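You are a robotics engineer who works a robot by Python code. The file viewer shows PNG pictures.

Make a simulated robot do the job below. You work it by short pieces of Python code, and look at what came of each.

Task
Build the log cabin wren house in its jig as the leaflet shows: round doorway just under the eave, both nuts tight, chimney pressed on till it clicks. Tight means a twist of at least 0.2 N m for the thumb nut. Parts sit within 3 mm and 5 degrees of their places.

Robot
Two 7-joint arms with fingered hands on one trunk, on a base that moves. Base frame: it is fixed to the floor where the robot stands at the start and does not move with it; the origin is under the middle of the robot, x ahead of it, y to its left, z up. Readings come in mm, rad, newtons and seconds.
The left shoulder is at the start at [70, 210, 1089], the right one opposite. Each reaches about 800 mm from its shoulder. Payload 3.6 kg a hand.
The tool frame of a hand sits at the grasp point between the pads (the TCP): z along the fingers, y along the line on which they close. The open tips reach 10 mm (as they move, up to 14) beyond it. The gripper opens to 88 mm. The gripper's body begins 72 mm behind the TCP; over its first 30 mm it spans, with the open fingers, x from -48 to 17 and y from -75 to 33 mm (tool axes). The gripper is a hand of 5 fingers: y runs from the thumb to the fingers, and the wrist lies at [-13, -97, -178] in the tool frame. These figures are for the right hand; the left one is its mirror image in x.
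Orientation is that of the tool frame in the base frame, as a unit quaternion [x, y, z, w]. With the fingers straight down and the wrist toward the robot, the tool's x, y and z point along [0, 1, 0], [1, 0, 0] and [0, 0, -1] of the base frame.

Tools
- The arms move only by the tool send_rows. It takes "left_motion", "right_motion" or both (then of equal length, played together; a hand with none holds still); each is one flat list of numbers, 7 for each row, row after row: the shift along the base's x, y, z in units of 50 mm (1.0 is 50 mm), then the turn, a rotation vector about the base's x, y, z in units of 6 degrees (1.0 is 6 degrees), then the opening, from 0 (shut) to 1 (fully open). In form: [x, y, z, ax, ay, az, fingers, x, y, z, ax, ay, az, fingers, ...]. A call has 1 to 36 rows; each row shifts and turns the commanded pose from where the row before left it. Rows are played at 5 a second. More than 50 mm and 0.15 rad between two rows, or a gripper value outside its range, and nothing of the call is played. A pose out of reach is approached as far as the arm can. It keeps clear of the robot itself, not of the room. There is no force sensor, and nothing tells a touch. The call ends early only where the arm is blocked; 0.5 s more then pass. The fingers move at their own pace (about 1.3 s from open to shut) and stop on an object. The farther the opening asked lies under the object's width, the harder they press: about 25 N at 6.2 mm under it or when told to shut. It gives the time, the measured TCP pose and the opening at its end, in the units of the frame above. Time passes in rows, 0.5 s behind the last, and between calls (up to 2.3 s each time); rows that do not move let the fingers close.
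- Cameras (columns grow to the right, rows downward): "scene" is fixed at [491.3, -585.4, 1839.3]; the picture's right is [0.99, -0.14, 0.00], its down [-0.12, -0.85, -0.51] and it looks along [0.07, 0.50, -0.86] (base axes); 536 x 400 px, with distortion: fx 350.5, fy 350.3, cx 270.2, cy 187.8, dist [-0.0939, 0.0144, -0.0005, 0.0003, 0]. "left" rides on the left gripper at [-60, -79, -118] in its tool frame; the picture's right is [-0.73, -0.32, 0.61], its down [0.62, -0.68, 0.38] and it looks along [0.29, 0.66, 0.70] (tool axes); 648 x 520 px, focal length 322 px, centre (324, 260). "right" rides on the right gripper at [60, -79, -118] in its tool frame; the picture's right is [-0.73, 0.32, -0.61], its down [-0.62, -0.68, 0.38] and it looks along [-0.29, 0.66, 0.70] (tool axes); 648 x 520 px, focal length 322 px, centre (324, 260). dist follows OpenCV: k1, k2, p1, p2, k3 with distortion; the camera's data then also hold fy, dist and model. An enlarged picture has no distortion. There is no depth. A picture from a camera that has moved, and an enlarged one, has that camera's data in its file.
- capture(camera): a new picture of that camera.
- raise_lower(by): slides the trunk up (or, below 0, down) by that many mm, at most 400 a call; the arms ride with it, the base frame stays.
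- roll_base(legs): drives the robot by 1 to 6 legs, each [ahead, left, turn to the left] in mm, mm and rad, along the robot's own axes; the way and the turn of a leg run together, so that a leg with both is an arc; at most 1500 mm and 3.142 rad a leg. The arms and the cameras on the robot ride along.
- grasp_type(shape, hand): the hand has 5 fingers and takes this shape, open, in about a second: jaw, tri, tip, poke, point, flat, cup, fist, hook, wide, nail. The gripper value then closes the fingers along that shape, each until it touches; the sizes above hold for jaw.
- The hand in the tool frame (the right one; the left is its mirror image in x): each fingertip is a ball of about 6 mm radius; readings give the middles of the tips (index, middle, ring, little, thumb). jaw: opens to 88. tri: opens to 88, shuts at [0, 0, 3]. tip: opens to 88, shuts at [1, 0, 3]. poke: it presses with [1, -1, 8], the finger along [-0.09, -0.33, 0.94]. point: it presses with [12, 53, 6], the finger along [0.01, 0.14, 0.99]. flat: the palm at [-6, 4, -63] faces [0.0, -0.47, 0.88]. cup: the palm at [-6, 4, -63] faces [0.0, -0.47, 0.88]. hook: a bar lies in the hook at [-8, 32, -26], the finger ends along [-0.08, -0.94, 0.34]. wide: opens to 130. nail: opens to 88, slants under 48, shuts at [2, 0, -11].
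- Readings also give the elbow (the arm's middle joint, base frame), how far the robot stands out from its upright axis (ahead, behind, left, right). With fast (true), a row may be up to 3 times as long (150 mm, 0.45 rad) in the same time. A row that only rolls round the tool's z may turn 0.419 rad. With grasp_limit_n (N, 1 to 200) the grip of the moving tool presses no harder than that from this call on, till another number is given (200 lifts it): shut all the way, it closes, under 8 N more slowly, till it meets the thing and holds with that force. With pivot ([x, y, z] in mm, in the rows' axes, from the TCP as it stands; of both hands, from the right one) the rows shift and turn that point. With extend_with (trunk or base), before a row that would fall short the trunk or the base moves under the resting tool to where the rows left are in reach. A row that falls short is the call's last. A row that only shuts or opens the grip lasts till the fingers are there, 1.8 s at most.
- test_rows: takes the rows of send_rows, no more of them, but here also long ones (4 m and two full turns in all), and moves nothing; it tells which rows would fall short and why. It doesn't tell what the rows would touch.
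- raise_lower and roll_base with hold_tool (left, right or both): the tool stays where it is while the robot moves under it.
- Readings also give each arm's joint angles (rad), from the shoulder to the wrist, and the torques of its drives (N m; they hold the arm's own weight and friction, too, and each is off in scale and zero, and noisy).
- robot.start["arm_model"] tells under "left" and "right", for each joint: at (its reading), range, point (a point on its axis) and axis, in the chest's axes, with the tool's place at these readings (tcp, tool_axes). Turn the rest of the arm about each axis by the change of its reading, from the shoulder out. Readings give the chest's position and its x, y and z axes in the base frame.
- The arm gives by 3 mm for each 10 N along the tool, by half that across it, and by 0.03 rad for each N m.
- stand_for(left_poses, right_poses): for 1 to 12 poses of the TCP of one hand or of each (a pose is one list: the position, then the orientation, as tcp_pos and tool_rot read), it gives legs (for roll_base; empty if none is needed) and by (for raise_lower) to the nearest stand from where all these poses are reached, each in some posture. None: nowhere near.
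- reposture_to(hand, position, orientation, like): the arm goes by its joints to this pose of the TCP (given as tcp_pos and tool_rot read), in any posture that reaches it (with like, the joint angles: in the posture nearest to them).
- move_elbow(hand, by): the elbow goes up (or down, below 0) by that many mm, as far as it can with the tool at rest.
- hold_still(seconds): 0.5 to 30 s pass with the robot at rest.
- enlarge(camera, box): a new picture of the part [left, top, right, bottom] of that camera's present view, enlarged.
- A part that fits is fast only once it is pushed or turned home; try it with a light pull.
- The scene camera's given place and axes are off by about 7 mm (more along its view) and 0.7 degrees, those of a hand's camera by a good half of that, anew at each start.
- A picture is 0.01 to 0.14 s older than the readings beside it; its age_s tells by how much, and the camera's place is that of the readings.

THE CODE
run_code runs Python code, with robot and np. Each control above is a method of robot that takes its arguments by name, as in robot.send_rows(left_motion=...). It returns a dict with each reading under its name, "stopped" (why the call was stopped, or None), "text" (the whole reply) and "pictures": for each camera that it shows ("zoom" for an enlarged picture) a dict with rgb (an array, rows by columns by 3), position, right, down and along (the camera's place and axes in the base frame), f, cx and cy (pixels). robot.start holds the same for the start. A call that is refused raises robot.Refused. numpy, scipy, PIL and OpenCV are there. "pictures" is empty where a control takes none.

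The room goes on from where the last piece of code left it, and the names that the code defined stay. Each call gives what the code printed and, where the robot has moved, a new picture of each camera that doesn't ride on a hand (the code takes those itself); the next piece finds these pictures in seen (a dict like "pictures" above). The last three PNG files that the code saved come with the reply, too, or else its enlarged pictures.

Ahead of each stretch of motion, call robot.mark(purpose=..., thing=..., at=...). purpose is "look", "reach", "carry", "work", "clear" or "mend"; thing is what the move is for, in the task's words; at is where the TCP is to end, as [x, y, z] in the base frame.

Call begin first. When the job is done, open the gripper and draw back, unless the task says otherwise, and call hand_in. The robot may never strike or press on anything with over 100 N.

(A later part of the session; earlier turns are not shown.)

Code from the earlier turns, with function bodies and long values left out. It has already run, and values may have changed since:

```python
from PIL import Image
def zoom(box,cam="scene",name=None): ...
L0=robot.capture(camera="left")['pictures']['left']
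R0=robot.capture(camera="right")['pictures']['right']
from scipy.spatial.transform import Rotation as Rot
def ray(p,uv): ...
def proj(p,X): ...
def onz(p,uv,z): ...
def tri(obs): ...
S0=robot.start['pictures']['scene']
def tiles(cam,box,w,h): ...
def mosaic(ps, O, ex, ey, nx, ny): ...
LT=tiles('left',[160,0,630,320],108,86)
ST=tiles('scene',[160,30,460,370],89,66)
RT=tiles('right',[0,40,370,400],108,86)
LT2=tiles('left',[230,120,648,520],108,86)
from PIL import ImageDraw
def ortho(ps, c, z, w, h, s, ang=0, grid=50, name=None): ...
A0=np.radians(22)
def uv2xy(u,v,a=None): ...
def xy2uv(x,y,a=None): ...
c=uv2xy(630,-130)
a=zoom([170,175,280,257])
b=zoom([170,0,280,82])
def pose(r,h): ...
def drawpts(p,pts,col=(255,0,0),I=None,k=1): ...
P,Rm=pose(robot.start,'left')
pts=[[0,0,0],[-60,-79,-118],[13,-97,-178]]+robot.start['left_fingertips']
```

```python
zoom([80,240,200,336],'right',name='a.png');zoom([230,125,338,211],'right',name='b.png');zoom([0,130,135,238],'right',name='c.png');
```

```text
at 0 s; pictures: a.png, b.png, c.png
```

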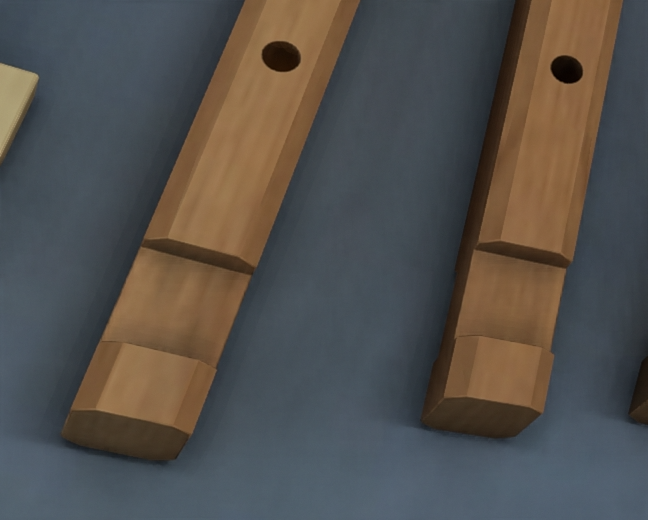

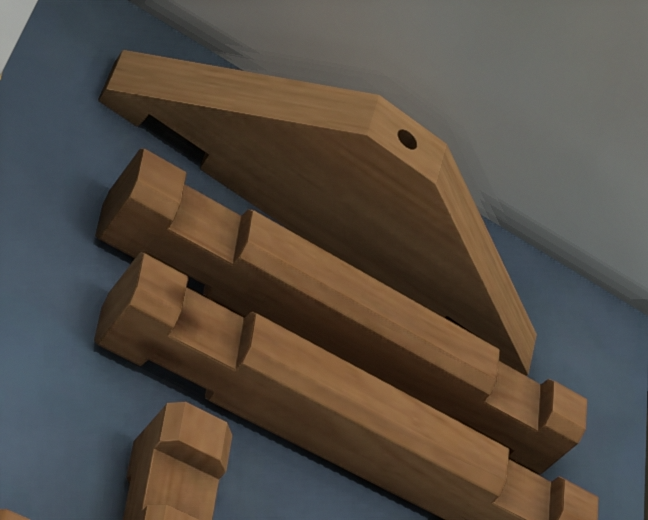

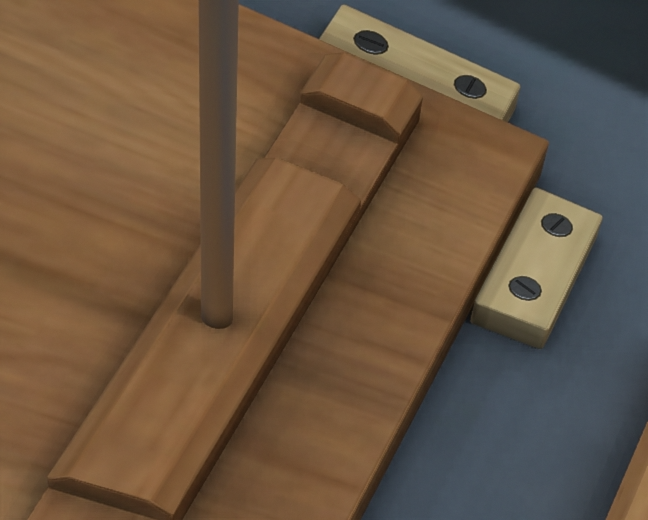

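```python
lib=r'''
import numpy as np, cv2
from PIL import Image, ImageDraw
from scipy.spatial.transform import Rotation as Rot
from scipy.optimize import least_squares
from scipy.ndimage import gaussian_filter, map_coordinates, gaussian_filter1d
def CR(p): return np.stack([p['right'],p['down'],p['along']],1)
def orth(M):
    U,_,V=np.linalg.svd(M);return U@V
def corr(p,e):
    R=orth(CR(p));q=dict(p);q['position']=p['position']+R@e[:3]
    R2=R@Rot.from_rotvec(e[3:6]).as_matrix()
    q['right'],q['down'],q['along']=R2.T
    return q
def mosaic(ps,O,ex,ey,nx,ny):
    g=np.asarray(O,float)+np.arange(nx)[None,:,None]*np.asarray(ex,float)+np.arange(ny)[:,None,None]*np.asarray(ey,float)
    acc=np.zeros((ny,nx,3),np.uint8);best=np.zeros((ny,nx),np.float32)
    for p in ps:
        uv=(proj(p,g)-0.5).astype(np.float32)
        H,W=p['rgb'].shape[:2]
        w=np.minimum(np.minimum(uv[...,0],W-1-uv[...,0]),np.minimum(uv[...,1],H-1-uv[...,1]))
        w[((g-p['position'])@p['along'])<=0]=-1
        m=w>best
        if not m.any(): continue
        im=cv2.remap(p['rgb'],uv[...,0],uv[...,1],cv2.INTER_CUBIC)
        acc[m]=im[m];best[m]=w[m]
    return acc
def bestpic(ps,X):
    b=None;bw=0
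    for p in ps:
        if (X-p['position'])@p['along']<=0: continue
        uv=proj(p,X);H,W=p['rgb'].shape[:2];w=min(uv[0],W-uv[0],uv[1],H-uv[1])
        if w>bw:b,bw=p,w
    return b
def findcirc(ps,X,r,sr=2.5,s=0.08,Rm=np.eye(3),dr=0.9,pol=1):
    # dark disc of radius about r in the plane through X spanned by Rm[:,0],Rm[:,1]
    X=np.array(X,float);p=bestpic(ps,X)
    if p is None: return None
    n=int((r+sr+2.5)/s);ex,ey=Rm[:,0]*s,Rm[:,1]*s
    im=mosaic([p],X-n*ex-n*ey,ex,ey,2*n+1,2*n+1).astype(np.float32)
    g=gaussian_filter(np.log(im[...,0]*0.7+im[...,1]*0.3+12),0.2/s)
    gy,gx=np.gradient(g);mag=np.hypot(gx,gy);k=1/(mag+np.percentile(mag,85)+1e-6);gx=gx*k*pol;gy=gy*k*pol
    m=int((r+1)/s);yy,xx=np.mgrid[-m:m+1,-m:m+1];rr=np.hypot(xx,yy)+1e-6;w=np.exp(-((rr*s-r)/0.35)**2)
    sc=cv2.filter2D(gx,-1,(w*xx/rr).astype(np.float32))+cv2.filter2D(gy,-1,(w*yy/rr).astype(np.float32))
    yy,xx=np.mgrid[-n:n+1,-n:n+1];sc[np.hypot(xx,yy)*s>sr]=-1e9
    cy,cx=np.unravel_index(sc.argmax(),sc.shape);c=np.array([cx,cy,r/s],float);q=sc.max()/w.sum()
    g=gaussian_filter(im[...,0]*0.7+im[...,1]*0.3,0.12/s)
    th=np.linspace(0,2*np.pi,60,endpoint=False)
    for it in range(2):
        t=c[2]+np.arange(-dr,dr+.01,0.04)/s
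        xs=c[0]+np.cos(th)[:,None]*t;ys=c[1]+np.sin(th)[:,None]*t
        pr=map_coordinates(g,[ys,xs],order=1,mode='nearest');d=gaussian_filter1d(pr,2,axis=1,order=1,mode='nearest')*pol
        j=d.argmax(1);px=xs[np.arange(60),j];py=ys[np.arange(60),j]
        o=least_squares(lambda c:(np.hypot(px-c[0],py-c[1])-c[2])*s,c,loss='cauchy',f_scale=0.08);c=o.x
    Y=X+(c[0]-n)*ex+(c[1]-n)*ey
    I=im.astype(np.uint8).copy();cv2.circle(I,(int(round(c[0])),int(round(c[1]))),int(c[2]),(0,255,0),1)
    d=Y-p['position']
    return dict(X=Y,r=c[2]*s,q=q,res=float(np.median(abs(o.fun))),dc=orth(CR(p)).T@d/np.linalg.norm(d),img=I)
def sheet(ims,name,n=10,sz=100,labels=None):
    I=Image.new('RGB',(n*sz,((len(ims)-1)//n+1)*sz));d=ImageDraw.Draw(I)
    for i,im in enumerate(ims):
        I.paste(Image.fromarray(im).resize((sz,sz),Image.LANCZOS),(i%n*sz,i//n*sz))
        if labels:d.text((i%n*sz+2,i//n*sz+2),labels[i],fill=(255,255,0))
    I.save(name)
'''
exec(lib)
def o2x(c,r,z=815): return np.array([*uv2xy(930-0.7*r,520-0.7*c),z])
OS=dict(s1=(939,422),s2=(973,422),s3=(1124,424),s4=(1158,425),s5=(891,467),s6=(891,502),s7=(1204,472),s8=(1203,506),s9=(889,653),s10=(888,687),s11=(935,735),s12=(969,735),B1=(1264,618),B2=(1351,589),B3=(1494,479),B4=(1671,558),GR=(1557,145),GL=(581,564),B5=(471,676),B6=(332,462),roofA=(478,199),roofB=(482,385),le1=(736,318),le2=(1206,324))
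OR=dict(s3=(1102,421),s4=(1137,421),s7=(1183,469),s8=(1182,503),s13=(1180,654),s14=(1180,688),s16=(1133,735),B1=(1253,610),B2=(1342,580),B3=(1489,468),B4=(1669,549),GR=(1577,100),le2=(1243,232))
OL=dict(s1=(930,421),s2=(964,422),s3=(1114,425),s4=(1149,426),s5=(881,467),s6=(881,501),s7=(1194,474),GL=(604,567),le1=(847,300))
VIEWS=[dict(cam='scene',p=S0,t=ST,obs={}),dict(cam='right',p=R0,t=RT,obs={}),dict(cam='left',p=L0,t=LT2+LT,obs={})]
ims=[];lab=[]
for V,O in zip(VIEWS,[OS,OR,OL]):
    for k,cr in O.items():
        f=findcirc(V['t'],o2x(*cr),4.0 if k[0]!='l' else 4.4)
        V['obs'][k]=f['dc'];ims.append(f['img']);lab.append("%s %.2f %.2f"%(k,f['r'],f['res']))
sheet(ims,'a.png',12,110,lab)
```

```text
at 0 s; pictures: a.png
```

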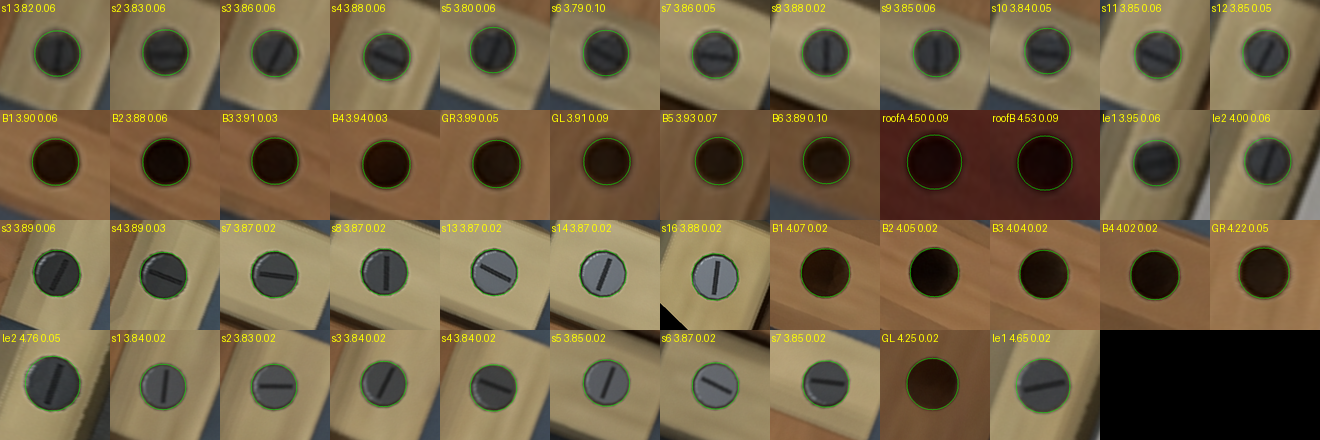

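```python
lib2=r'''
from scipy.sparse import lil_matrix
CAMS=['scene','left','right']
PRI={'scene':np.array([4,4,7,.008,.008,.008]),'left':np.array([2.4,2.4,4,.0045,.0045,.0045]),'right':np.array([2.4,2.4,4,.0045,.0045,.0045])}
VN=np.array([.35,.35,.35,.0012,.0012,.0012])
E={c:np.zeros(6) for c in CAMS}; LM={}
def zgroup(k):
    if k[0]=='s' and k[1:].isdigit(): return 'scr'
    if k[0]=='B' and k[1:].isdigit(): return 'hole'
    if k in('GR','GL'): return 'gab'
    if k in('roofA','roofB'): return 'roof'
    if k in('le1','le2'): return 'le'
    if k in('n1','n2'): return 'nut'
    if k in('tipL','tipR'): return 'tip'
    return None
def vcam(V,p=None):
    return corr(corr(V['p'] if p is None else p,V.get('n',np.zeros(6))),E[V['cam']])
def bundle(verbose=True):
    keys=sorted({k for V in VIEWS for k in V['obs']})
    for k in keys:
        if k not in LM:
            V=[V for V in VIEWS if k in V['obs']][0];q=vcam(V);d=CR(q)@V['obs'][k];LM[k]=q['position']+d*(815-q['position'][2])/d[2]
    hv=[V for V in VIEWS if V['cam']!='scene']
    x0=np.concatenate([E[c]/PRI[c] for c in CAMS]+[V.get('n',np.zeros(6))/VN for V in hv]+[LM[k] for k in keys])
    o=18+6*len(hv);ki={k:i for i,k in enumerate(keys)}
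    grp={}
    for k in keys:
        if zgroup(k): grp.setdefault(zgroup(k),[]).append(ki[k])
    idx=[np.array([ki[k] for k in V['obs']]) for V in VIEWS];dcs=[np.array(list(V['obs'].values())) for V in VIEWS]
    def setx(x):
        for i,c in enumerate(CAMS):E[c]=x[6*i:6*i+6]*PRI[c]
        for i,V in enumerate(hv):V['n']=x[18+6*i:24+6*i]*VN
        return x[o:].reshape(-1,3)
    def f(x,det=False):
        X=setx(x);r=[x[:o]];dd=[]
        for V,ii,dc in zip(VIEWS,idx,dcs):
            q=vcam(V);d=(X[ii]-q['position'])@CR(q);e=(d[:,:2]/d[:,2:]-dc[:,:2]/dc[:,2:])*d[:,2:]
            sg=0.12 if V['cam']=='scene' else 0.1
            e2=e/sg;e2=e2/np.sqrt(1+(np.linalg.norm(e2,axis=1,keepdims=True)/3))
            r.append(e2.ravel());dd.append(e)
        for g,ii in grp.items(): r.append((X[ii,2]-X[ii,2].mean())/0.1)
        return dd if det else np.concatenate(r)
    s=least_squares(f,x0,method='lm');X=setx(s.x)
    for k in keys:LM[k]=X[ki[k]].copy()
    if verbose:
        C=np.linalg.pinv(s.jac.T@s.jac);sd=np.sqrt(np.diag(C))
        for i,c in enumerate(CAMS):print(c,E[c][:3].round(2),np.degrees(E[c][3:]).round(2),'sd',(sd[6*i:6*i+3]*PRI[c][:3]).round(2),np.degrees(sd[6*i+3:6*i+6]*PRI[c][3:]).round(2))
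        for V,e in zip(VIEWS,f(s.x,True)):
            n=np.linalg.norm(e,axis=1);print(V['cam'],len(e),'rms %.2f max %.2f %s'%(np.sqrt((n**2).mean()),n.max(),list(V['obs'])[n.argmax()]),V.get('n',np.zeros(6))[:3].round(2),(V.get('n',np.zeros(6))[3:]*1000).round(1))
        print('sd landmark s3',sd[o+3*ki['s3']:o+3*ki['s3']+3].round(2))
'''
exec(lib2)
bundle()
for k,X in LM.items(): print(k,xy2uv(*X[:2]).round(1),X[2].round(1))
```

```text
scene [-2.42 -2.44  3.55] [0.23 0.04 0.24] sd [2.72 2.54 5.07] [0.12 0.12 0.15]
left [-0.17  1.4   0.59] [-0.11 -0.43 -0.08] sd [1.97 2.   2.73] [0.15 0.15 0.14]
right [2.33 0.12 3.48] [-0.29  0.13  0.03] sd [1.82 1.83 2.4 ] [0.14 0.11 0.14]
scene 24 rms 0.06 max 0.23 s3 [0. 0. 0.] [0. 0. 0.]
right 13 rms 0.03 max 0.05 s3 [0.05 0.   0.03] [-0.4  0.2  0. ]
left 9 rms 0.03 max 0.04 s7 [-0.    0.03  0.  ] [-0.1 -0.5 -0.1]
sd landmark s3 [2.93 1.96 4.21]
B1 [ 495.7 -362.5] 829.0
B2 [ 515.5 -422.7] 829.0
B3 [ 590.6 -521.9] 829.0
B4 [ 535.9 -643.4] 829.0
B5 [458.8 186.8] 829.0
B6 [607.  282.9] 829.0
GL [528.8  91.2] 852.0
GR [ 807.9 -569.5] 852.0
le1 [667.8 -55.3] 909.3
le2 [ 662.3 -355.2] 909.3
roofA [653.1 -39.9] 1075.8
roofB [555.9 -41.6] 1075.8
s1 [ 639.5 -127.8] 811.5
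s10 [453.2 -91.7] 811.5
s11 [ 419.6 -124.1] 811.5
s12 [ 419.2 -148.1] 811.5
s13 [ 473.2 -311.7] 811.5
s14 [ 449.2 -311.2] 811.5
s16 [ 416.9 -277.7] 811.5
s2 [ 639.  -151.8] 811.5
s3 [ 637.1 -257.8] 811.5
s4 [ 636.7 -281.7] 811.6
s5 [607.1 -94.2] 811.5
s6 [583.1 -93.8] 811.5
s7 [ 603.1 -314.1] 811.6
s8 [ 579.1 -313.6] 811.6
s9 [477.1 -92. ] 811.5
at 0 s; pictures: none, as the robot has not moved
```

```python
lib3=r'''
from scipy.spatial import ConvexHull
def Rz(a): return Rot.from_rotvec([0,0,a]).as_matrix()
def hullplanes(P):
    eq=ConvexHull(np.array(P,float)).equations
    return np.unique(eq.round(6),axis=0)
def logmodel(L=180,W=22,H=28,cy=4,cz=4,nc=62,nw=25,nd=7,half=False,hole=False,door=0):
    # origin: middle of the top face
    w=W/2;x1=nc-nw/2;x2=nc+nw/2;Ed=[];Pc=[]
    zb=-H/2 if half else -H
    sec=[(-w+cy,0),(w-cy,0),(w,-cz)]+([(w,zb),(-w,zb)] if half else [(w,zb+cz),(w-cy,zb),(-w+cy,zb),(-w,zb+cz)])+[(-w,-cz)]
    zl=zb if half else zb+nd
    for a,b in [(-L/2,-x2),(-x1,x1),(x2,L/2)]:
        Pc.append([(x,y,z) for x in(a,b) for y,z in sec])
        for y,z in sec:
            Ed.append([(a,y,z),(b,y,z)])
    for s in(-1,1):
        Pc.append([(s*x,y,z) for x in(x1-1,x2+1) for y in(-w,w) for z in(-nd,zl)])
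        for i in range(len(sec)):
            Ed.append([(s*L/2,*sec[i]),(s*L/2,*sec[(i+1)%len(sec)])])
        for y in(-w,w):
            for z in(-nd,zl):Ed.append([(s*x1,y,z),(s*x2,y,z)])
        for x in(x1,x2):
            tp=[(-w,-nd),(-w,-cz),(-w+cy,0),(w-cy,0),(w,-cz),(w,-nd),(-w,-nd)]
            for i in range(6):
                Ed.append([(s*x,*tp[i]),(s*x,*tp[i+1])])
                if not half:Ed.append([(s*x,tp[i][0],-H-tp[i][1]),(s*x,tp[i+1][0],-H-tp[i+1][1])])
    if hole: Ed+=circ((0,0,0),4.0)
    return np.array(Ed,float),Pc
def circ(c,r,n=16):
    t=np.linspace(0,2*np.pi,n+1);r=r*(1+0.66*(1/np.cos(np.pi/n)-1));P=np.stack([c[0]+r*np.cos(t),c[1]+r*np.sin(t),c[2]+0*t],1)
    return [[P[i],P[i+1]] for i in range(n)]
def boxpts(c,h): return [np.array(c)+np.array(h)*[i,j,k] for i in(-1,1) for j in(-1,1) for k in(-1,1)]
def xf(T,P): return np.asarray(P,float)@T[:3,:3].T+T[:3,3]
def mkT(R,p):
    T=np.eye(4);T[:3,:3]=R;T[:3,3]=p;return T
def dT(x): return mkT(Rot.from_rotvec(x[3:6]).as_matrix(),x[:3])
def occluded(C,X,planes,eps=0.15):
    D=X-C;Ln=np.linalg.norm(D,axis=1);occ=np.zeros(len(X),bool)
    for eq in planes:
        f0=eq[:,:3]@C+eq[:,3]+eps;den=D@eq[:,:3].T
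        with np.errstate(divide='ignore',invalid='ignore'): t=-f0/den
        t0=np.where(den<0,t,-np.inf).max(1);t1=np.where(den>0,t,np.inf).min(1)
        par=((den==0)&(f0>0)).any(1)
        occ|=(np.maximum(t0,0)<np.minimum(t1,1))&~par
    return occ
def samples(Ed,step=2.5):
    ii=[];tt=[]
    for i,(a,b) in enumerate(Ed):
        l=np.linalg.norm(b-a);n=max(1,int(l/step))
        if l>40:n=int(n*0.6)
        ii+=[i]*n;tt+=list((np.arange(n)+.5)/n)
    return np.array(ii),np.array(tt)
def prep(p):
    if 'lg' not in p: p['lg']=np.log(gaussian_filter(p['rgb'].astype(np.float32),(0.7,0.7,0))+14)
    return p['lg']
def search(tl,X,Dv,rng,thr=0.05):
    # returns plane normals (unit) of found edges, strength
    N=np.zeros((len(X),3));Sg=np.zeros(len(X));bw=np.zeros(len(X));bi=np.full(len(X),-1)
    for i,p in enumerate(tl):
        uv=proj(p,X);H,W=p['rgb'].shape[:2];w=np.minimum(np.minimum(uv[:,0],W-uv[:,0]),np.minimum(uv[:,1],H-uv[:,1]))-6
        w[(X-p['position'])@p['along']<=20]=-1;w=np.where(w>0,np.minimum(w,25)*p['f']+w,-1)
        m=w>bw;bw[m]=w[m];bi[m]=i
    for i,p in enumerate(tl):
        m=np.where(bi==i)[0]
        if not len(m):continue
        g=prep(p);uv=proj(p,X[m]);t=proj(p,X[m]+Dv[m]*0.5)-uv;tl_=np.linalg.norm(t,axis=1,keepdims=True);t/=tl_+1e-9;n=np.stack([-t[:,1],t[:,0]],1)
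        ppm=p['f']/np.median((X[m]-p['position'])@p['along']);rp=max(rng*ppm,2.0);o=np.arange(-np.ceil(rp)-4,np.ceil(rp)+4.1,0.5)
        al=np.linspace(-1,1,5)*np.clip(0.7*ppm,1.5,5)
        q=uv[:,None,None,:]+o[None,:,None,None]*n[:,None,None,:]+al[None,None,:,None]*t[:,None,None,:]-0.5
        pr=np.stack([map_coordinates(g[...,c],[q[...,1],q[...,0]],order=1,mode='nearest').mean(2) for c in range(3)],-1)
        d=gaussian_filter1d(pr,1.6,axis=1,order=1,mode='nearest')*8
        dm=d.mean(2,keepdims=True);G=np.sqrt(dm[...,0]**2+2*((d-dm)**2).sum(2))
        pk=(G>=np.roll(G,1,1))&(G>np.roll(G,-1,1))&(abs(o)<=rp)[None]
        sc=np.where(pk,np.sqrt(G)*np.exp(-0.7*(o/rp)**2),0);j=sc.argmax(1);r=np.arange(len(m));jj=np.clip(j,1,len(o)-2)
        a,b,c=G[r,jj-1],G[r,jj],G[r,jj+1];off=o[jj]+0.5*np.clip(0.5*(a-c)/(a-2*b+c-1e-9),-1,1)
        st=np.where((sc.max(1)>0)&(b>thr)&(tl_[:,0]>0.15*ppm),b,0)
        e=uv+off[:,None]*n;nn=np.cross(ray(p,e),ray(p,e+t*3));N[m]=nn/np.linalg.norm(nn,axis=1,keepdims=True);Sg[m]=st
    return N,Sg
def ctiles(V):
    out=[]
    for p in V['t']:
        prep(p);out.append(vcam(V,p))
    return out
def efit(fun,x0,views,sig,rngs=(3,2,1.2,0.8,0.5),occ=(),mask=None,step=2.5,thr=0.05,verb=True):
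    # fun(x)->(edges, pieces); views: lists of corrected tiles
    x=np.array(x0,float);x0=x.copy();sig=np.array(sig,float)
    for rng in rngs:
        Ed,Pc=fun(x);pl=[hullplanes(P) for P in Pc]+list(occ);ii,tt=samples(Ed,step)
        X=Ed[ii,0]+(Ed[ii,1]-Ed[ii,0])*tt[:,None];Dv=Ed[ii,1]-Ed[ii,0];Dv/=np.linalg.norm(Dv,axis=1,keepdims=True)+1e-9
        ob=[]
        for vi,tl in enumerate(views):
            C=tl[0]['position'];v=~occluded(C,X,pl)
            if mask is not None: v&=mask(vi,X)
            k=np.where(v)[0]
            if not len(k):continue
            N,S=search(tl,X[k],Dv[k],rng,thr);g=S>0
            ppm=max(p['f'] for p in tl)/np.linalg.norm(X.mean(0)-C)
            ob.append((k[g],N[g],C,np.minimum(S[g]/0.25,1)**0.7/np.hypot(0.1,0.35/ppm),vi))
        def res(x,raw=False):
            Ed=fun(x)[0];X=Ed[ii,0]+(Ed[ii,1]-Ed[ii,0])*tt[:,None]
            return [((X[k]-C)*N).sum(1) for k,N,C,w,vi in ob]
        for it in range(2):
            r=np.concatenate(res(x));J=np.stack([(np.concatenate(res(x+np.eye(len(x))[j]*min(sig[j],1)*1e-3))-r)/(min(sig[j],1)*1e-3) for j in range(len(x))],1)
            w0=np.concatenate([o[3] for o in ob]);dx=np.zeros(len(x))
            for k_ in range(8):
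                w=w0/np.sqrt(1+((r+J@dx)/(max(rng*0.25,0.15)))**2)*0.5
                Hs=(J*w[:,None]).T@(J*w[:,None])+np.diag(1/sig**2)
                dx=np.linalg.solve(Hs,-(J*w[:,None]).T@(r*w)-(x-x0)/sig**2)
            x=x+dx
    rr=res(x)
    info=dict(sd=np.sqrt(np.diag(np.linalg.inv(Hs))),n=[(o[4],len(r),round(float(np.median(abs(r))),2) if len(r) else 0) for o,r in zip(ob,rr)])
    if verb:print(info['n'])
    return x,info
def overlay(tl,Ed,Pc=(),occ=(),name=None,size=700,box=None,col=(0,255,0),step=1.5,pad=12):
    # virtual camera aimed at the model
    C=tl[0]['position'];P=Ed.reshape(-1,3) if box is None else np.array(box,float);c=(P.max(0)+P.min(0))/2;al=c-C;D=np.linalg.norm(al);al/=D
    up=np.array([0,0,1.]) if abs(al[2])<0.97 else -tl[0]['down'];rt=np.cross(al,up);rt/=np.linalg.norm(rt);dn=np.cross(al,rt)
    d=P-C;x=d@rt/(d@al)*D;y=d@dn/(d@al)*D;x0,x1,y0,y1=x.min()-pad,x.max()+pad,y.min()-pad,y.max()+pad;s=max(x1-x0,y1-y0)/size
    im=mosaic(tl,c+rt*x0+dn*y0,rt*s,dn*s,int((x1-x0)/s),int((y1-y0)/s))
    im=(255*(im/255.)**0.75).astype(np.uint8)
    if col is not None:
        ii,tt=samples(Ed,step);X=Ed[ii,0]+(Ed[ii,1]-Ed[ii,0])*tt[:,None]
        X=X[~occluded(C,X,[hullplanes(P) for P in Pc]+list(occ))];d=X-C
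        for a,b in zip((d@rt/(d@al)*D-x0)/s,(d@dn/(d@al)*D-y0)/s):
            cv2.circle(im,(int(a*8),int(b*8)),6,col,-1,cv2.LINE_AA,3)
    if name:Image.fromarray(im).save(name)
    return im
def hcat(ims,name):
    H=max(i.shape[0] for i in ims);Image.fromarray(np.concatenate([np.pad(i,((0,H-i.shape[0]),(0,4),(0,0))) for i in ims],1)).save(name)
def place(m,T): return xf(T,m[0]),[xf(T,P) for P in m[1]]
'''
exec(lib3)
A=np.radians(21.0)
CT=[ctiles(V) for V in VIEWS]
def U(u,v,z): return np.array([*uv2xy(u,v,A),z])
def toU(X): return np.array([*xy2uv(X[0],X[1],A),X[2]])
def fun(x):
    m=logmodel(*x[:8],hole=True);Es=[];Ps=[]
    for i,k in enumerate(['B1','B2','B3','B4']):
        e,p=place(m,mkT(Rz(A+x[8+i]),LM[k]));Es.append(e);Ps+=p
    return np.concatenate(Es),Ps
x,info=efit(fun,[180,22,28,4,3,62,25,7,0.005,0.08,0.01,0.0],[CT[0],CT[1]],[3,2,3,2,2,2,2,2,.05,.05,.05,.05],rngs=(3,3,2,2,1.2,0.8,0.5))
print(x.round(3),info['sd'].round(2))
e,p=fun(x);overlay(CT[1],e,p,name='a.png',size=1200);
```

```text
[(0, 1336, 0.14), (1, 1346, 0.08)]
[ 1.7569e+02  2.2045e+01  2.9101e+01  4.0120e+00  3.7850e+00  6.1015e+01
  2.3688e+01  7.8660e+00 -2.0000e-03  7.7000e-02  1.0000e-03 -2.0000e-02] [0.06 0.02 0.07 0.02 0.04 0.03 0.05 0.05 0.   0.   0.   0.  ]
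at 0 s; pictures: a.png
```

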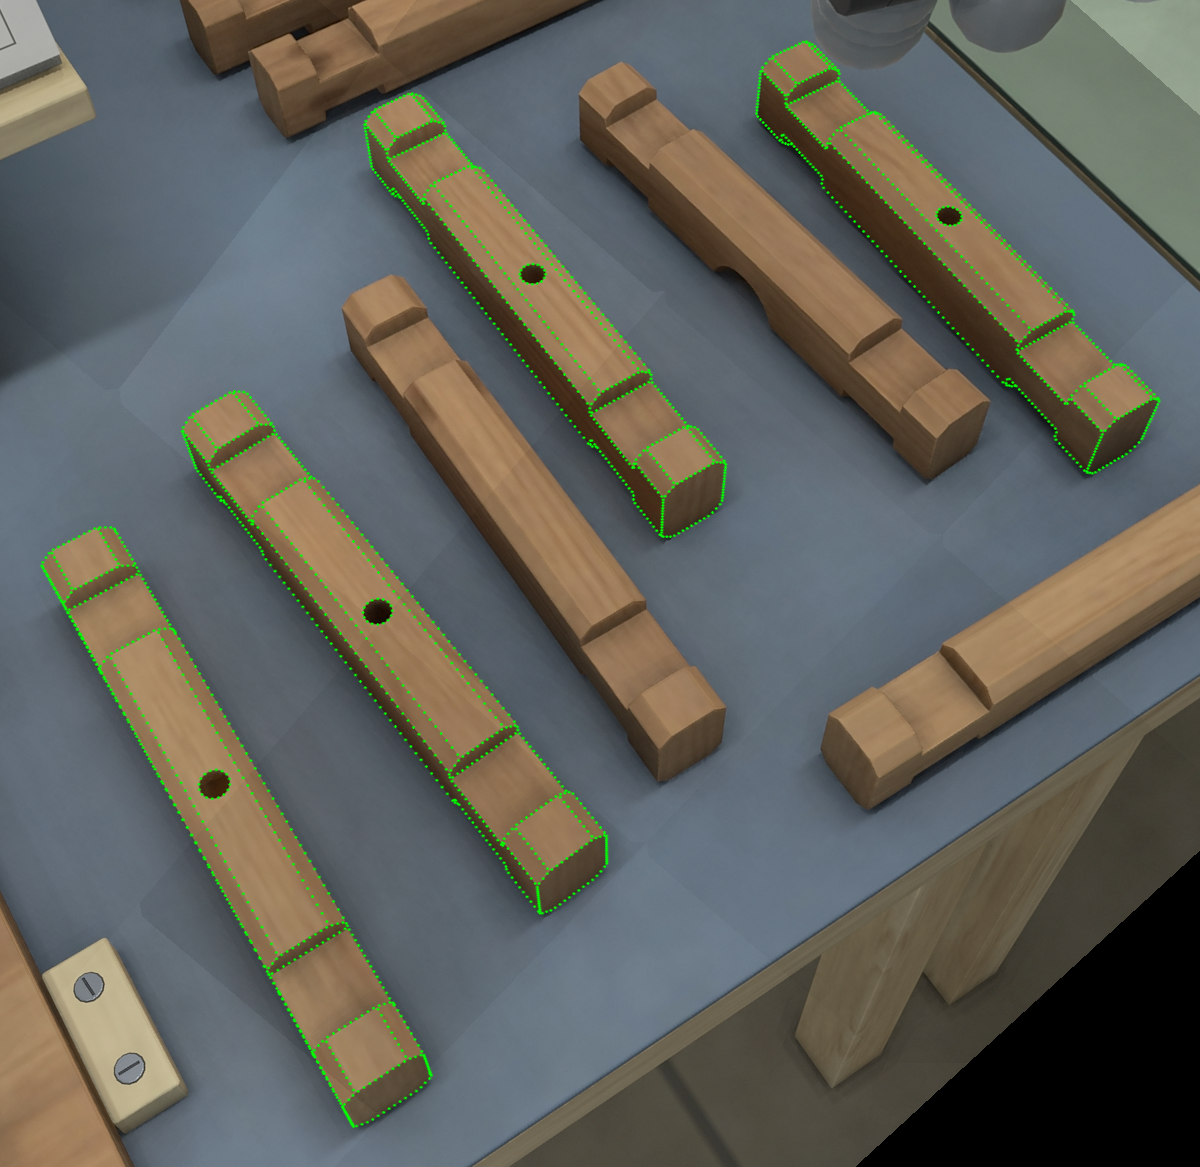

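```python
lib4=r'''
def logmodel(L=176,W=22,H=28,cy=4,cz=4,nc=61,nw=23.6,nd=7.5,nb=7,half=False,hole=False):
    w=W/2;x1=nc-nw/2;x2=nc+nw/2;Ed=[];Pc=[]
    zb=-H
    sec=[(-w+cy,0),(w-cy,0),(w,-cz),(w,zb),(-w,zb),(-w,-cz)]
    zl=zb if half else zb+nb
    for a,b in [(-L/2,-x2),(-x1,x1),(x2,L/2)]:
        Pc.append([(x,y,z) for x in(a,b) for y,z in sec])
        for y,z in sec:
            Ed.append([(a,y,z),(b,y,z)])
    for s in(-1,1):
        Pc.append([(s*x,y,z) for x in(x1-1,x2+1) for y in(-w,w) for z in(-nd,zl)])
        for i in range(len(sec)):
            Ed.append([(s*L/2,*sec[i]),(s*L/2,*sec[(i+1)%len(sec)])])
        for y in(-w,w):
            for z in(-nd,zl):Ed.append([(s*x1,y,z),(s*x2,y,z)])
        for x in(x1,x2):
            tp=[(-w,-nd),(-w,-cz),(-w+cy,0),(w-cy,0),(w,-cz),(w,-nd),(-w,-nd)]
            for i in range(6): Ed.append([(s*x,*tp[i]),(s*x,*tp[i+1])])
            if not half:
                tp=[(-w,zl),(-w,zb),(w,zb),(w,zl),(-w,zl)]
                for i in range(4): Ed.append([(s*x,*tp[i]),(s*x,*tp[i+1])])
    if hole: Ed+=circ((0,0,0),4.0)
    return np.array(Ed,float),Pc
def boxmodel(c,h):
    P=boxpts(c,h);Ed=[[P[i],P[j]] for i in range(8) for j in range(i+1,8) if (i^j) in(1,2,4)]
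    return np.array(Ed,float),[P]
def join(*ms): return np.concatenate([m[0] for m in ms]),[P for m in ms for P in m[1]]
'''
exec(lib4)
guess={'P1':(526,-474,0.0),'DU':(560,-596,0.06),'P2':(409,-590,np.pi/2),'P3':(717,-578,np.pi/2),'P4':(759,-572,np.pi/2)}
def fun(x):
    m=logmodel(*x[:9],hole=True)
    return join(*[place(m,mkT(Rz(A+x[9+i]),LM[k])) for i,k in enumerate(['B1','B2','B3','B4'])])
x,info=efit(fun,[176,22,26,4,4,61,23.6,7.8,5,0.0,0.077,0.0,-0.02],[CT[0],CT[1]],[3,2,3,2,2,2,2,2,2,.05,.05,.05,.05],rngs=(2,2,1.2,0.8,0.5))
print(x.round(3),info['sd'].round(2))
e,p=fun(x)
m=logmodel(*x[:9]);a=overlay(CT[1],*place(m,mkT(Rz(A+x[12]),LM['B4'])),size=700)
b=overlay(CT[0],*place(m,mkT(Rz(A+x[9]),LM['B1'])),size=700)
hcat([a,b],'a.png')
a=ortho(CT[0],U(527,-200,0),815,260,260,0.35,A,grid=20);b=ortho(CT[2],U(527,-200,0),815,260,260,0.35,A,grid=20)
hcat([np.array(a),np.array(b)],'b.png')
```

```text
[(0, 1327, 0.15), (1, 1315, 0.08)]
[ 1.75705e+02  2.20450e+01  2.52920e+01  4.01100e+00  3.76700e+00
  6.10240e+01  2.36850e+01  7.89800e+00  3.95500e+00 -2.00000e-03
  7.70000e-02  1.00000e-03 -2.00000e-02] [0.07 0.02 0.09 0.02 0.05 0.03 0.06 0.06 0.14 0.   0.   0.   0.  ]
at 0 s; pictures: a.png, b.png
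```

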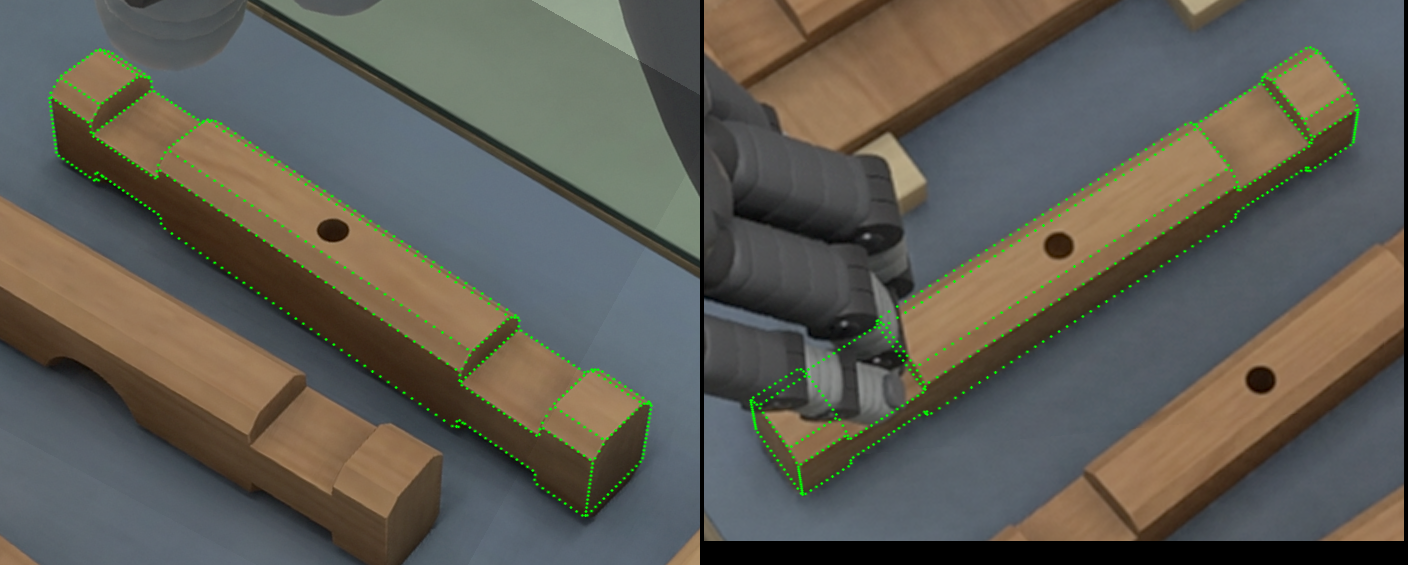

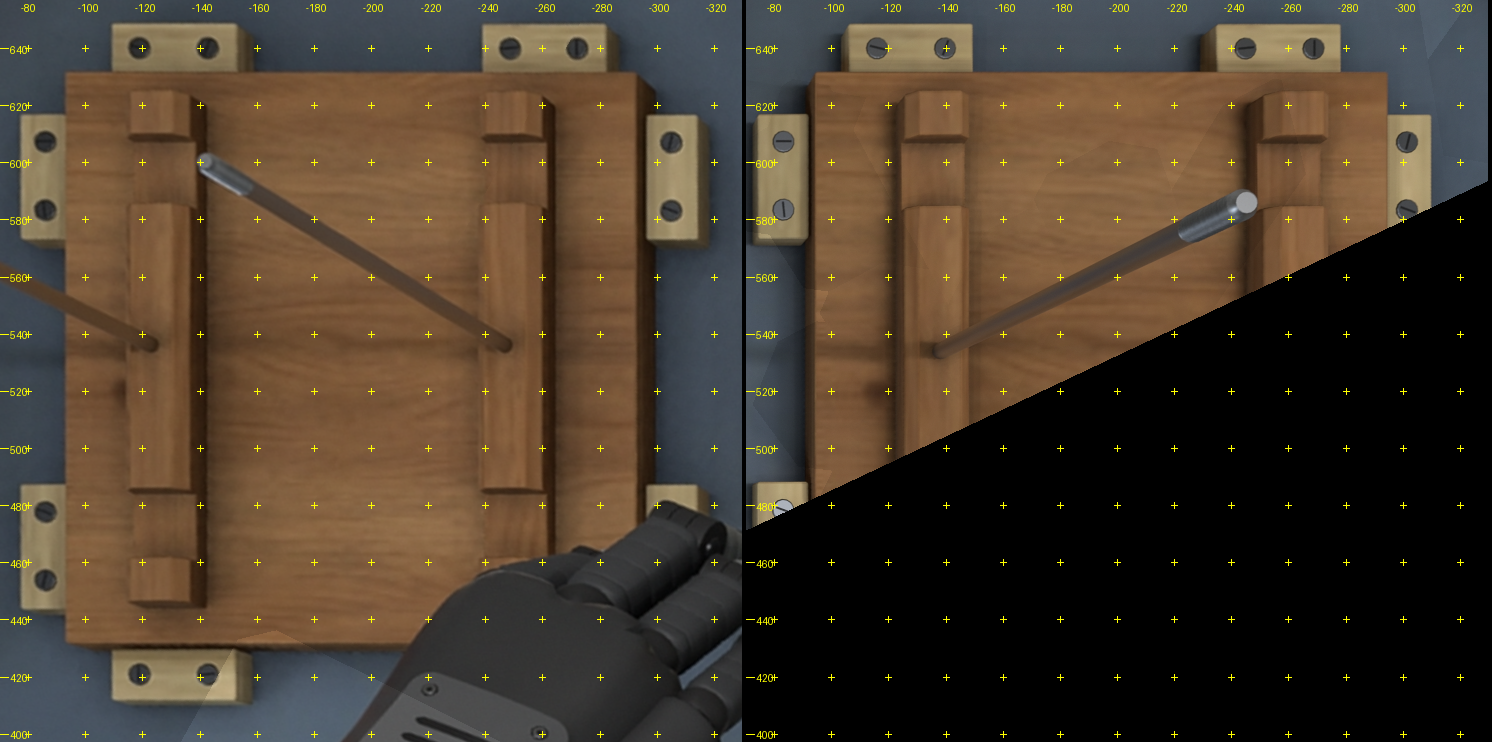

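```python
g={'P1':(533,-468,0.0),'DU':(568,-583,0.06),'P2':(419,-586,np.pi/2),'P3':(721,-568,np.pi/2),'P4':(762,-560,np.pi/2)}
PARTS={}
for k,(u,v,a) in g.items():
    m=logmodel(176,22,26,4,4,61,23.6,8,5)
    x,info=efit(lambda x:place(m,mkT(Rz(A+x[2]),U(x[0],x[1],829))),[u,v,a],[CT[0],CT[1]],[10,10,.1],rngs=(8,6,4,3,2,1.2,0.8))
    g[k]=x;print(k,x.round(3))
def fun(x):
    m=logmodel(*x[:9])
    return join(*[place(m,mkT(Rz(A+x[10+3*i+2]),U(x[10+3*i],x[11+3*i],x[9]))) for i,k in enumerate(g)])
x,info=efit(fun,[176,22,26,4,4,61,23.6,7.8,5,829]+[t for k in g for t in g[k]],[CT[0],CT[1]],[3,2,3,2,2,2,2,2,2,3]+[3,3,.05]*5,rngs=(2,2,1.2,0.8,0.5))
print(x.round(3),info['sd'].round(2))
overlay(CT[1],*fun(x),size=1100,name='a.png')
def basem(x):
    T=mkT(Rz(A+x[3]),U(*x[:3]))
    s=logmodel(176,22,x[4],4,4,61,23.6,x[5],half=True)
    return place(join(boxmodel([0,0,-x[7]/2],[x[6],x[8],x[7]/2]),place(s,mkT(np.eye(3),[0,x[9],x[4]])),place(s,mkT(np.eye(3),[0,-x[9],x[4]]))),T)
xb,info=efit(basem,[530.5,-193.5,817,0,13,8,100,14,100,61],CT,[3,3,3,.03,3,2,2,3,2,1],rngs=(3,3,2,1.2,0.8,0.5))
print(xb.round(3),info['sd'].round(2))
hcat([overlay(c,*basem(xb),size=600) for c in CT],'b.png')
```

```text
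[(0, 336, 0.18), (1, 343, 0.1)]
P1 [ 5.35831e+02 -4.67355e+02 -6.00000e-03]
[(0, 315, 0.19), (1, 328, 0.1)]
DU [ 5.72892e+02 -5.84031e+02  6.90000e-02]
[(0, 307, 0.11), (1, 312, 0.08)]
P2 [ 420.08  -586.81     1.562]
[(0, 341, 0.29), (1, 331, 0.18)]
P3 [ 727.108 -571.071    1.569]
[(0, 324, 0.24), (1, 289, 0.19)]
P4 [ 768.065 -564.171    1.571]
[(0, 1551, 0.15), (1, 1462, 0.08)]
[ 1.75396e+02  2.19800e+01  2.61260e+01  3.89100e+00  4.20000e+00
  6.09640e+01  2.36920e+01  8.13000e+00  4.16000e+00  8.29586e+02
  5.35544e+02 -4.67307e+02 -6.00000e-03  5.72571e+02 -5.83848e+02
  6.90000e-02  4.19988e+02 -5.86346e+02  1.56200e+00  7.26758e+02
 -5.70869e+02  1.56900e+00  7.67770e+02 -5.63971e+02  1.57000e+00] [0.06 0.03 0.07 0.03 0.05 0.02 0.05 0.05 0.08 0.05 0.04 0.02 0.   0.04
 0.03 0.   0.02 0.05 0.   0.04 0.04 0.   0.04 0.04 0.  ]
[(0, 806, 0.18), (1, 423, 0.07), (2, 411, 0.1)]
[ 5.31422e+02 -1.93494e+02  8.16822e+02 -1.00000e-03  1.49540e+01
  8.02900e+00  9.98780e+01  1.58210e+01  9.99380e+01  6.09400e+01] [0.03 0.01 0.07 0.   0.08 0.1  0.04 0.2  0.03 0.02]
at 0 s; pictures: a.png, b.png
```

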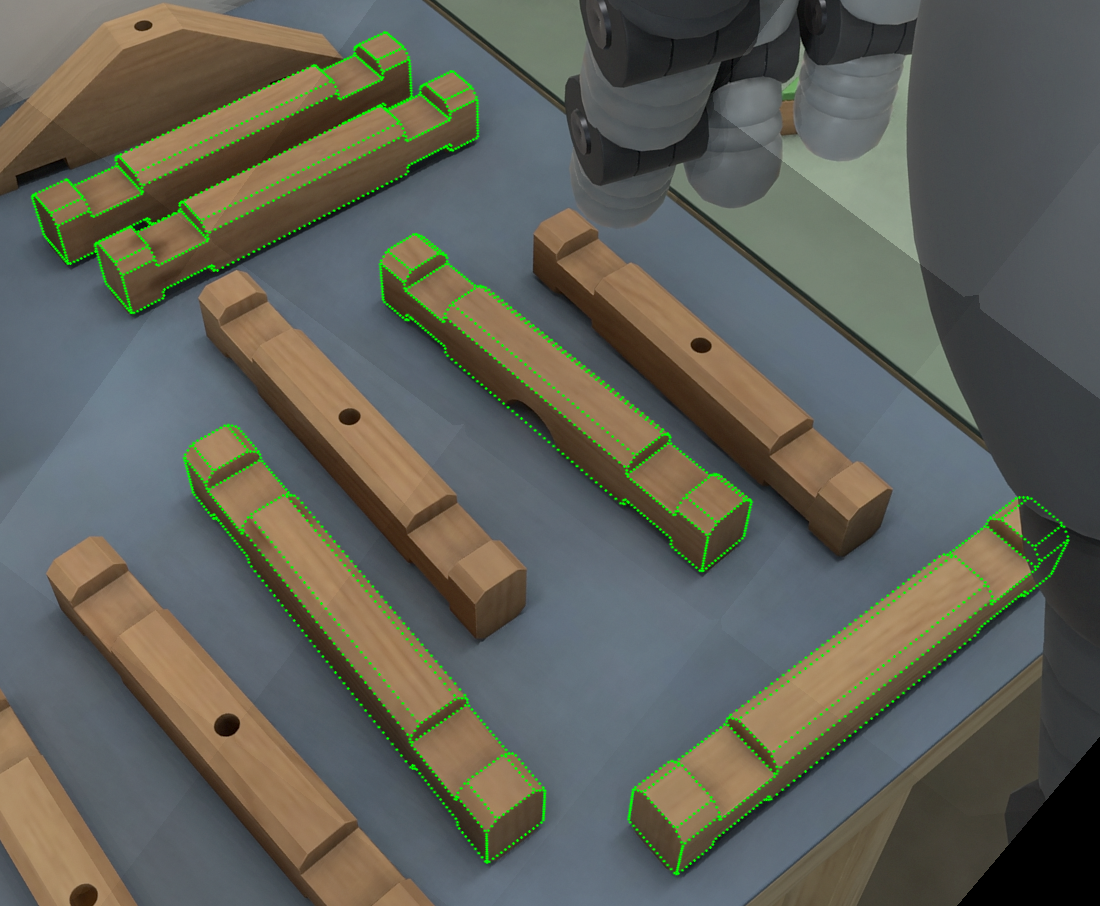

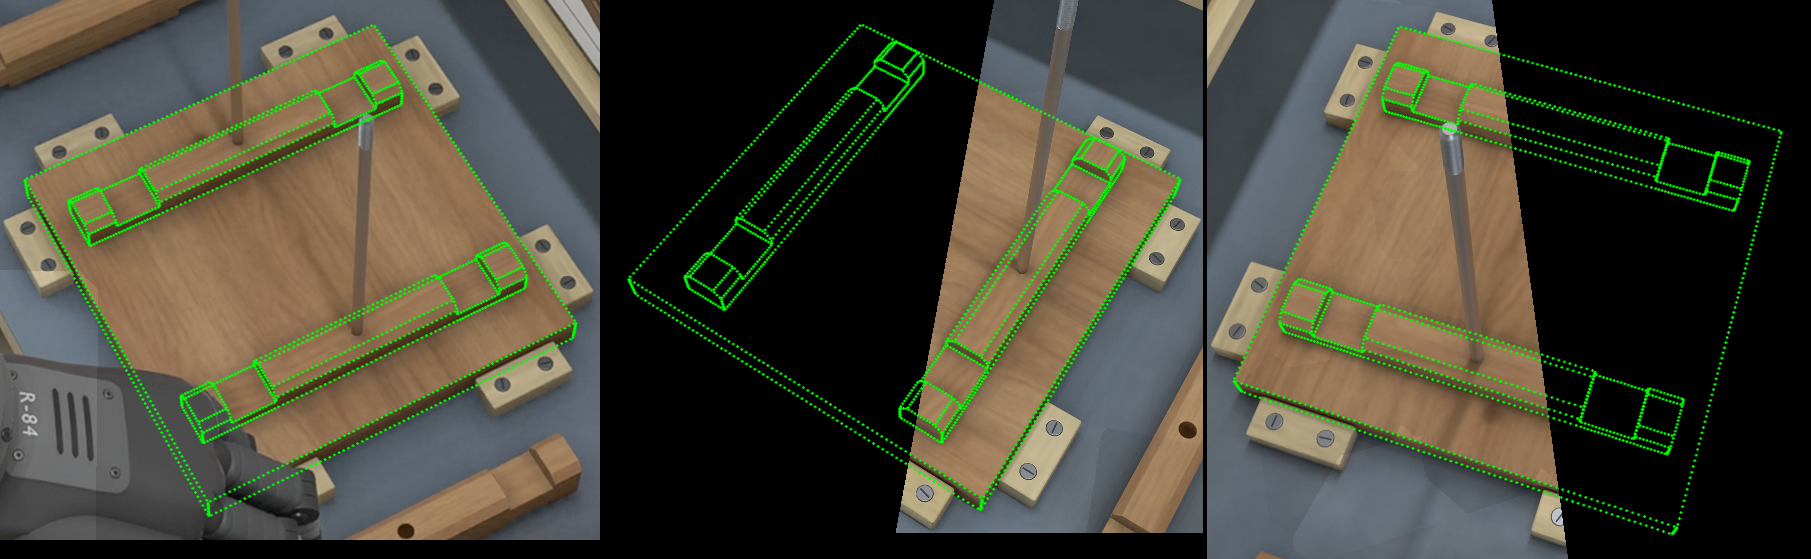

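```python
lib5=r'''
def logmodel(L=175.6,W=22,H=30,cy=4,cz=4,nc=61,nw=23.7,nd=8,half=False,hole=False):
    w=W/2;x1=nc-nw/2;x2=nc+nw/2;Ed=[];Pc=[]
    zb=-H/2 if half else -H
    sec=[(-w+cy,0),(w-cy,0),(w,-cz)]+([(w,zb),(-w,zb)] if half else [(w,zb+cz),(w-cy,zb),(-w+cy,zb),(-w,zb+cz)])+[(-w,-cz)]
    zl=zb if half else zb+nd
    for a,b in [(-L/2,-x2),(-x1,x1),(x2,L/2)]:
        Pc.append([(x,y,z) for x in(a,b) for y,z in sec])
        for y,z in sec: Ed.append([(a,y,z),(b,y,z)])
    for s in(-1,1):
        Pc.append([(s*x,y,z) for x in(x1-1,x2+1) for y in(-w,w) for z in(-nd,zl)])
        for i in range(len(sec)): Ed.append([(s*L/2,*sec[i]),(s*L/2,*sec[(i+1)%len(sec)])])
        for y in(-w,w):
            for z in(-nd,zl):Ed.append([(s*x1,y,z),(s*x2,y,z)])
        for x in(x1,x2):
            tp=[(-w,-nd),(-w,-cz),(-w+cy,0),(w-cy,0),(w,-cz),(w,-nd),(-w,-nd)]
            for i in range(6):
                Ed.append([(s*x,*tp[i]),(s*x,*tp[i+1])])
                if not half:Ed.append([(s*x,tp[i][0],-H-tp[i][1]),(s*x,tp[i+1][0],-H-tp[i+1][1])])
    if hole: Ed+=circ((0,0,0),4.0)
    return np.array(Ed,float),Pc
def gablemodel(L=176,W=22,H=52,t=14,e=12,nc=61,nw=23.7,nd=8):
    w=W/2;x1=nc-nw/2;x2=nc+nw/2
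    pr=[(-t,0),(t,0),(L/2,-H+e),(L/2,-H),(x2,-H),(x2,-H+nd),(x1,-H+nd),(x1,-H),(-x1,-H),(-x1,-H+nd),(-x2,-H+nd),(-x2,-H),(-L/2,-H),(-L/2,-H+e)]
    Ed=[]
    for i,(x,z) in enumerate(pr):
        x_,z_=pr[(i+1)%len(pr)]
        Ed+=[[(x,-w,z),(x,w,z)],[(x,w,z),(x_,w,z_)],[(x,-w,z),(x_,-w,z_)]]
    Ed+=circ((0,0,0),4.0)
    Pc=[[(s*x,y,z) for s in(-1,1) for y in(-w,w) for x,z in[(t,0),(L/2,-H+max(e,nd+.1)),(L/2,-H+nd)]]]
    for a,b in [(-L/2,-x2),(-x1,x1),(x2,L/2)]: Pc.append([(x,y,z) for x in(a,b) for y in(-w,w) for z in(-H,-H+nd+.5)])
    return np.array(Ed,float),Pc
'''
exec(lib5)
LOG=logmodel();BLOG=logmodel(hole=True)
for k in g: PARTS[k]=mkT(Rz(A+g[k][2]),U(g[k][0],g[k][1],829.3))
g2={'P5':(497,-22,0.0,LOG,[0,2]),'P6':(830,215,np.pi/2,LOG,[0,2]),'DL':(493,322,0.0,LOG,[0])}
for k,a in zip(['B1','B2','B3','B4','B5','B6'],[0,.077,0,-.02,np.pi/2,0]): g2[k]=(*toU(LM[k])[:2],a,BLOG,[0,1] if k<'B5' else [0,2])
ims=[]
for k,(u,v,a,m,vs) in g2.items():
    x,info=efit(lambda x:place(m,mkT(Rz(A+x[2]),U(x[0],x[1],829.3))),[u,v,a],[CT[i] for i in vs],[10,10,.1],rngs=(8,6,4,3,2,1.2,0.8) if k[0]!='B' else (3,2,1,.6))
    PARTS[k]=mkT(Rz(A+x[2]),U(x[0],x[1],829.3));print(k,x.round(3))
    if k not in('B1','B2','B3','B4'):ims.append(overlay(CT[0],*place(m,PARTS[k]),size=380))
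hcat(ims,'a.png')
def fun(x):
    m=gablemodel(*x[:8]);return join(place(m,mkT(Rz(A+x[8]),LM['GR'])),place(m,mkT(Rz(A+x[9]),LM['GL'])))
x,info=efit(fun,[172,22,52,14,10,61,23.7,8,np.pi/2-0.1,np.pi/2],CT,[10,1,3,4,5,1,1,1,.1,.1],rngs=(6,4,3,2,1.2,0.8))
print(x.round(2));GAB=gablemodel(*x[:8]);PARTS['GR']=mkT(Rz(A+x[8]),LM['GR']);PARTS['GL']=mkT(Rz(A+x[9]),LM['GL'])
hcat([overlay(CT[1],*place(GAB,PARTS['GR']),size=600),overlay(CT[0],*place(GAB,PARTS['GL']),size=600)],'b.png')
bx=[U(580,20,800),U(840,320,800),U(580,320,880),U(840,20,880)]
hcat([overlay(CT[0],LOG[0],box=bx,size=900,col=None),overlay(CT[2],LOG[0],box=bx,size=900,col=None)],'c.png')
```

```text
[(0, 316, 0.17), (1, 212, 0.18)]
P5 [ 4.99816e+02 -1.97330e+01  3.00000e-03]
[(0, 145, 0.72), (1, 64, 0.23)]
P6 [832.267 219.704   1.575]
[(0, 243, 0.63)]
DL [ 4.97008e+02  3.17509e+02 -3.00000e-02]
[(0, 328, 0.15), (1, 333, 0.05)]
B1 [ 5.01750e+02 -3.53783e+02 -2.00000e-03]
[(0, 346, 0.17), (1, 347, 0.09)]
B2 [ 5.22565e+02 -4.13647e+02  7.70000e-02]
[(0, 343, 0.17), (1, 339, 0.09)]
B3 [ 5.99418e+02 -5.11595e+02  1.00000e-03]
[(0, 321, 0.16), (1, 327, 0.08)]
B4 [ 5.46812e+02 -6.33888e+02 -2.00000e-02]
[(0, 333, 0.15), (1, 0, 0)]
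B5 [455.389 194.34    1.583]
[(0, 362, 0.33), (1, 125, 0.11)]
B6 [ 6.01590e+02  2.92981e+02 -7.00000e-03]
[(0, 372, 0.09), (1, 174, 0.09), (2, 170, 0.08)]
[175.63  21.88  51.31  13.93   5.43  60.9   23.44   7.2    1.46   1.58]
at 0 s; pictures: a.png, b.png, c.png
```

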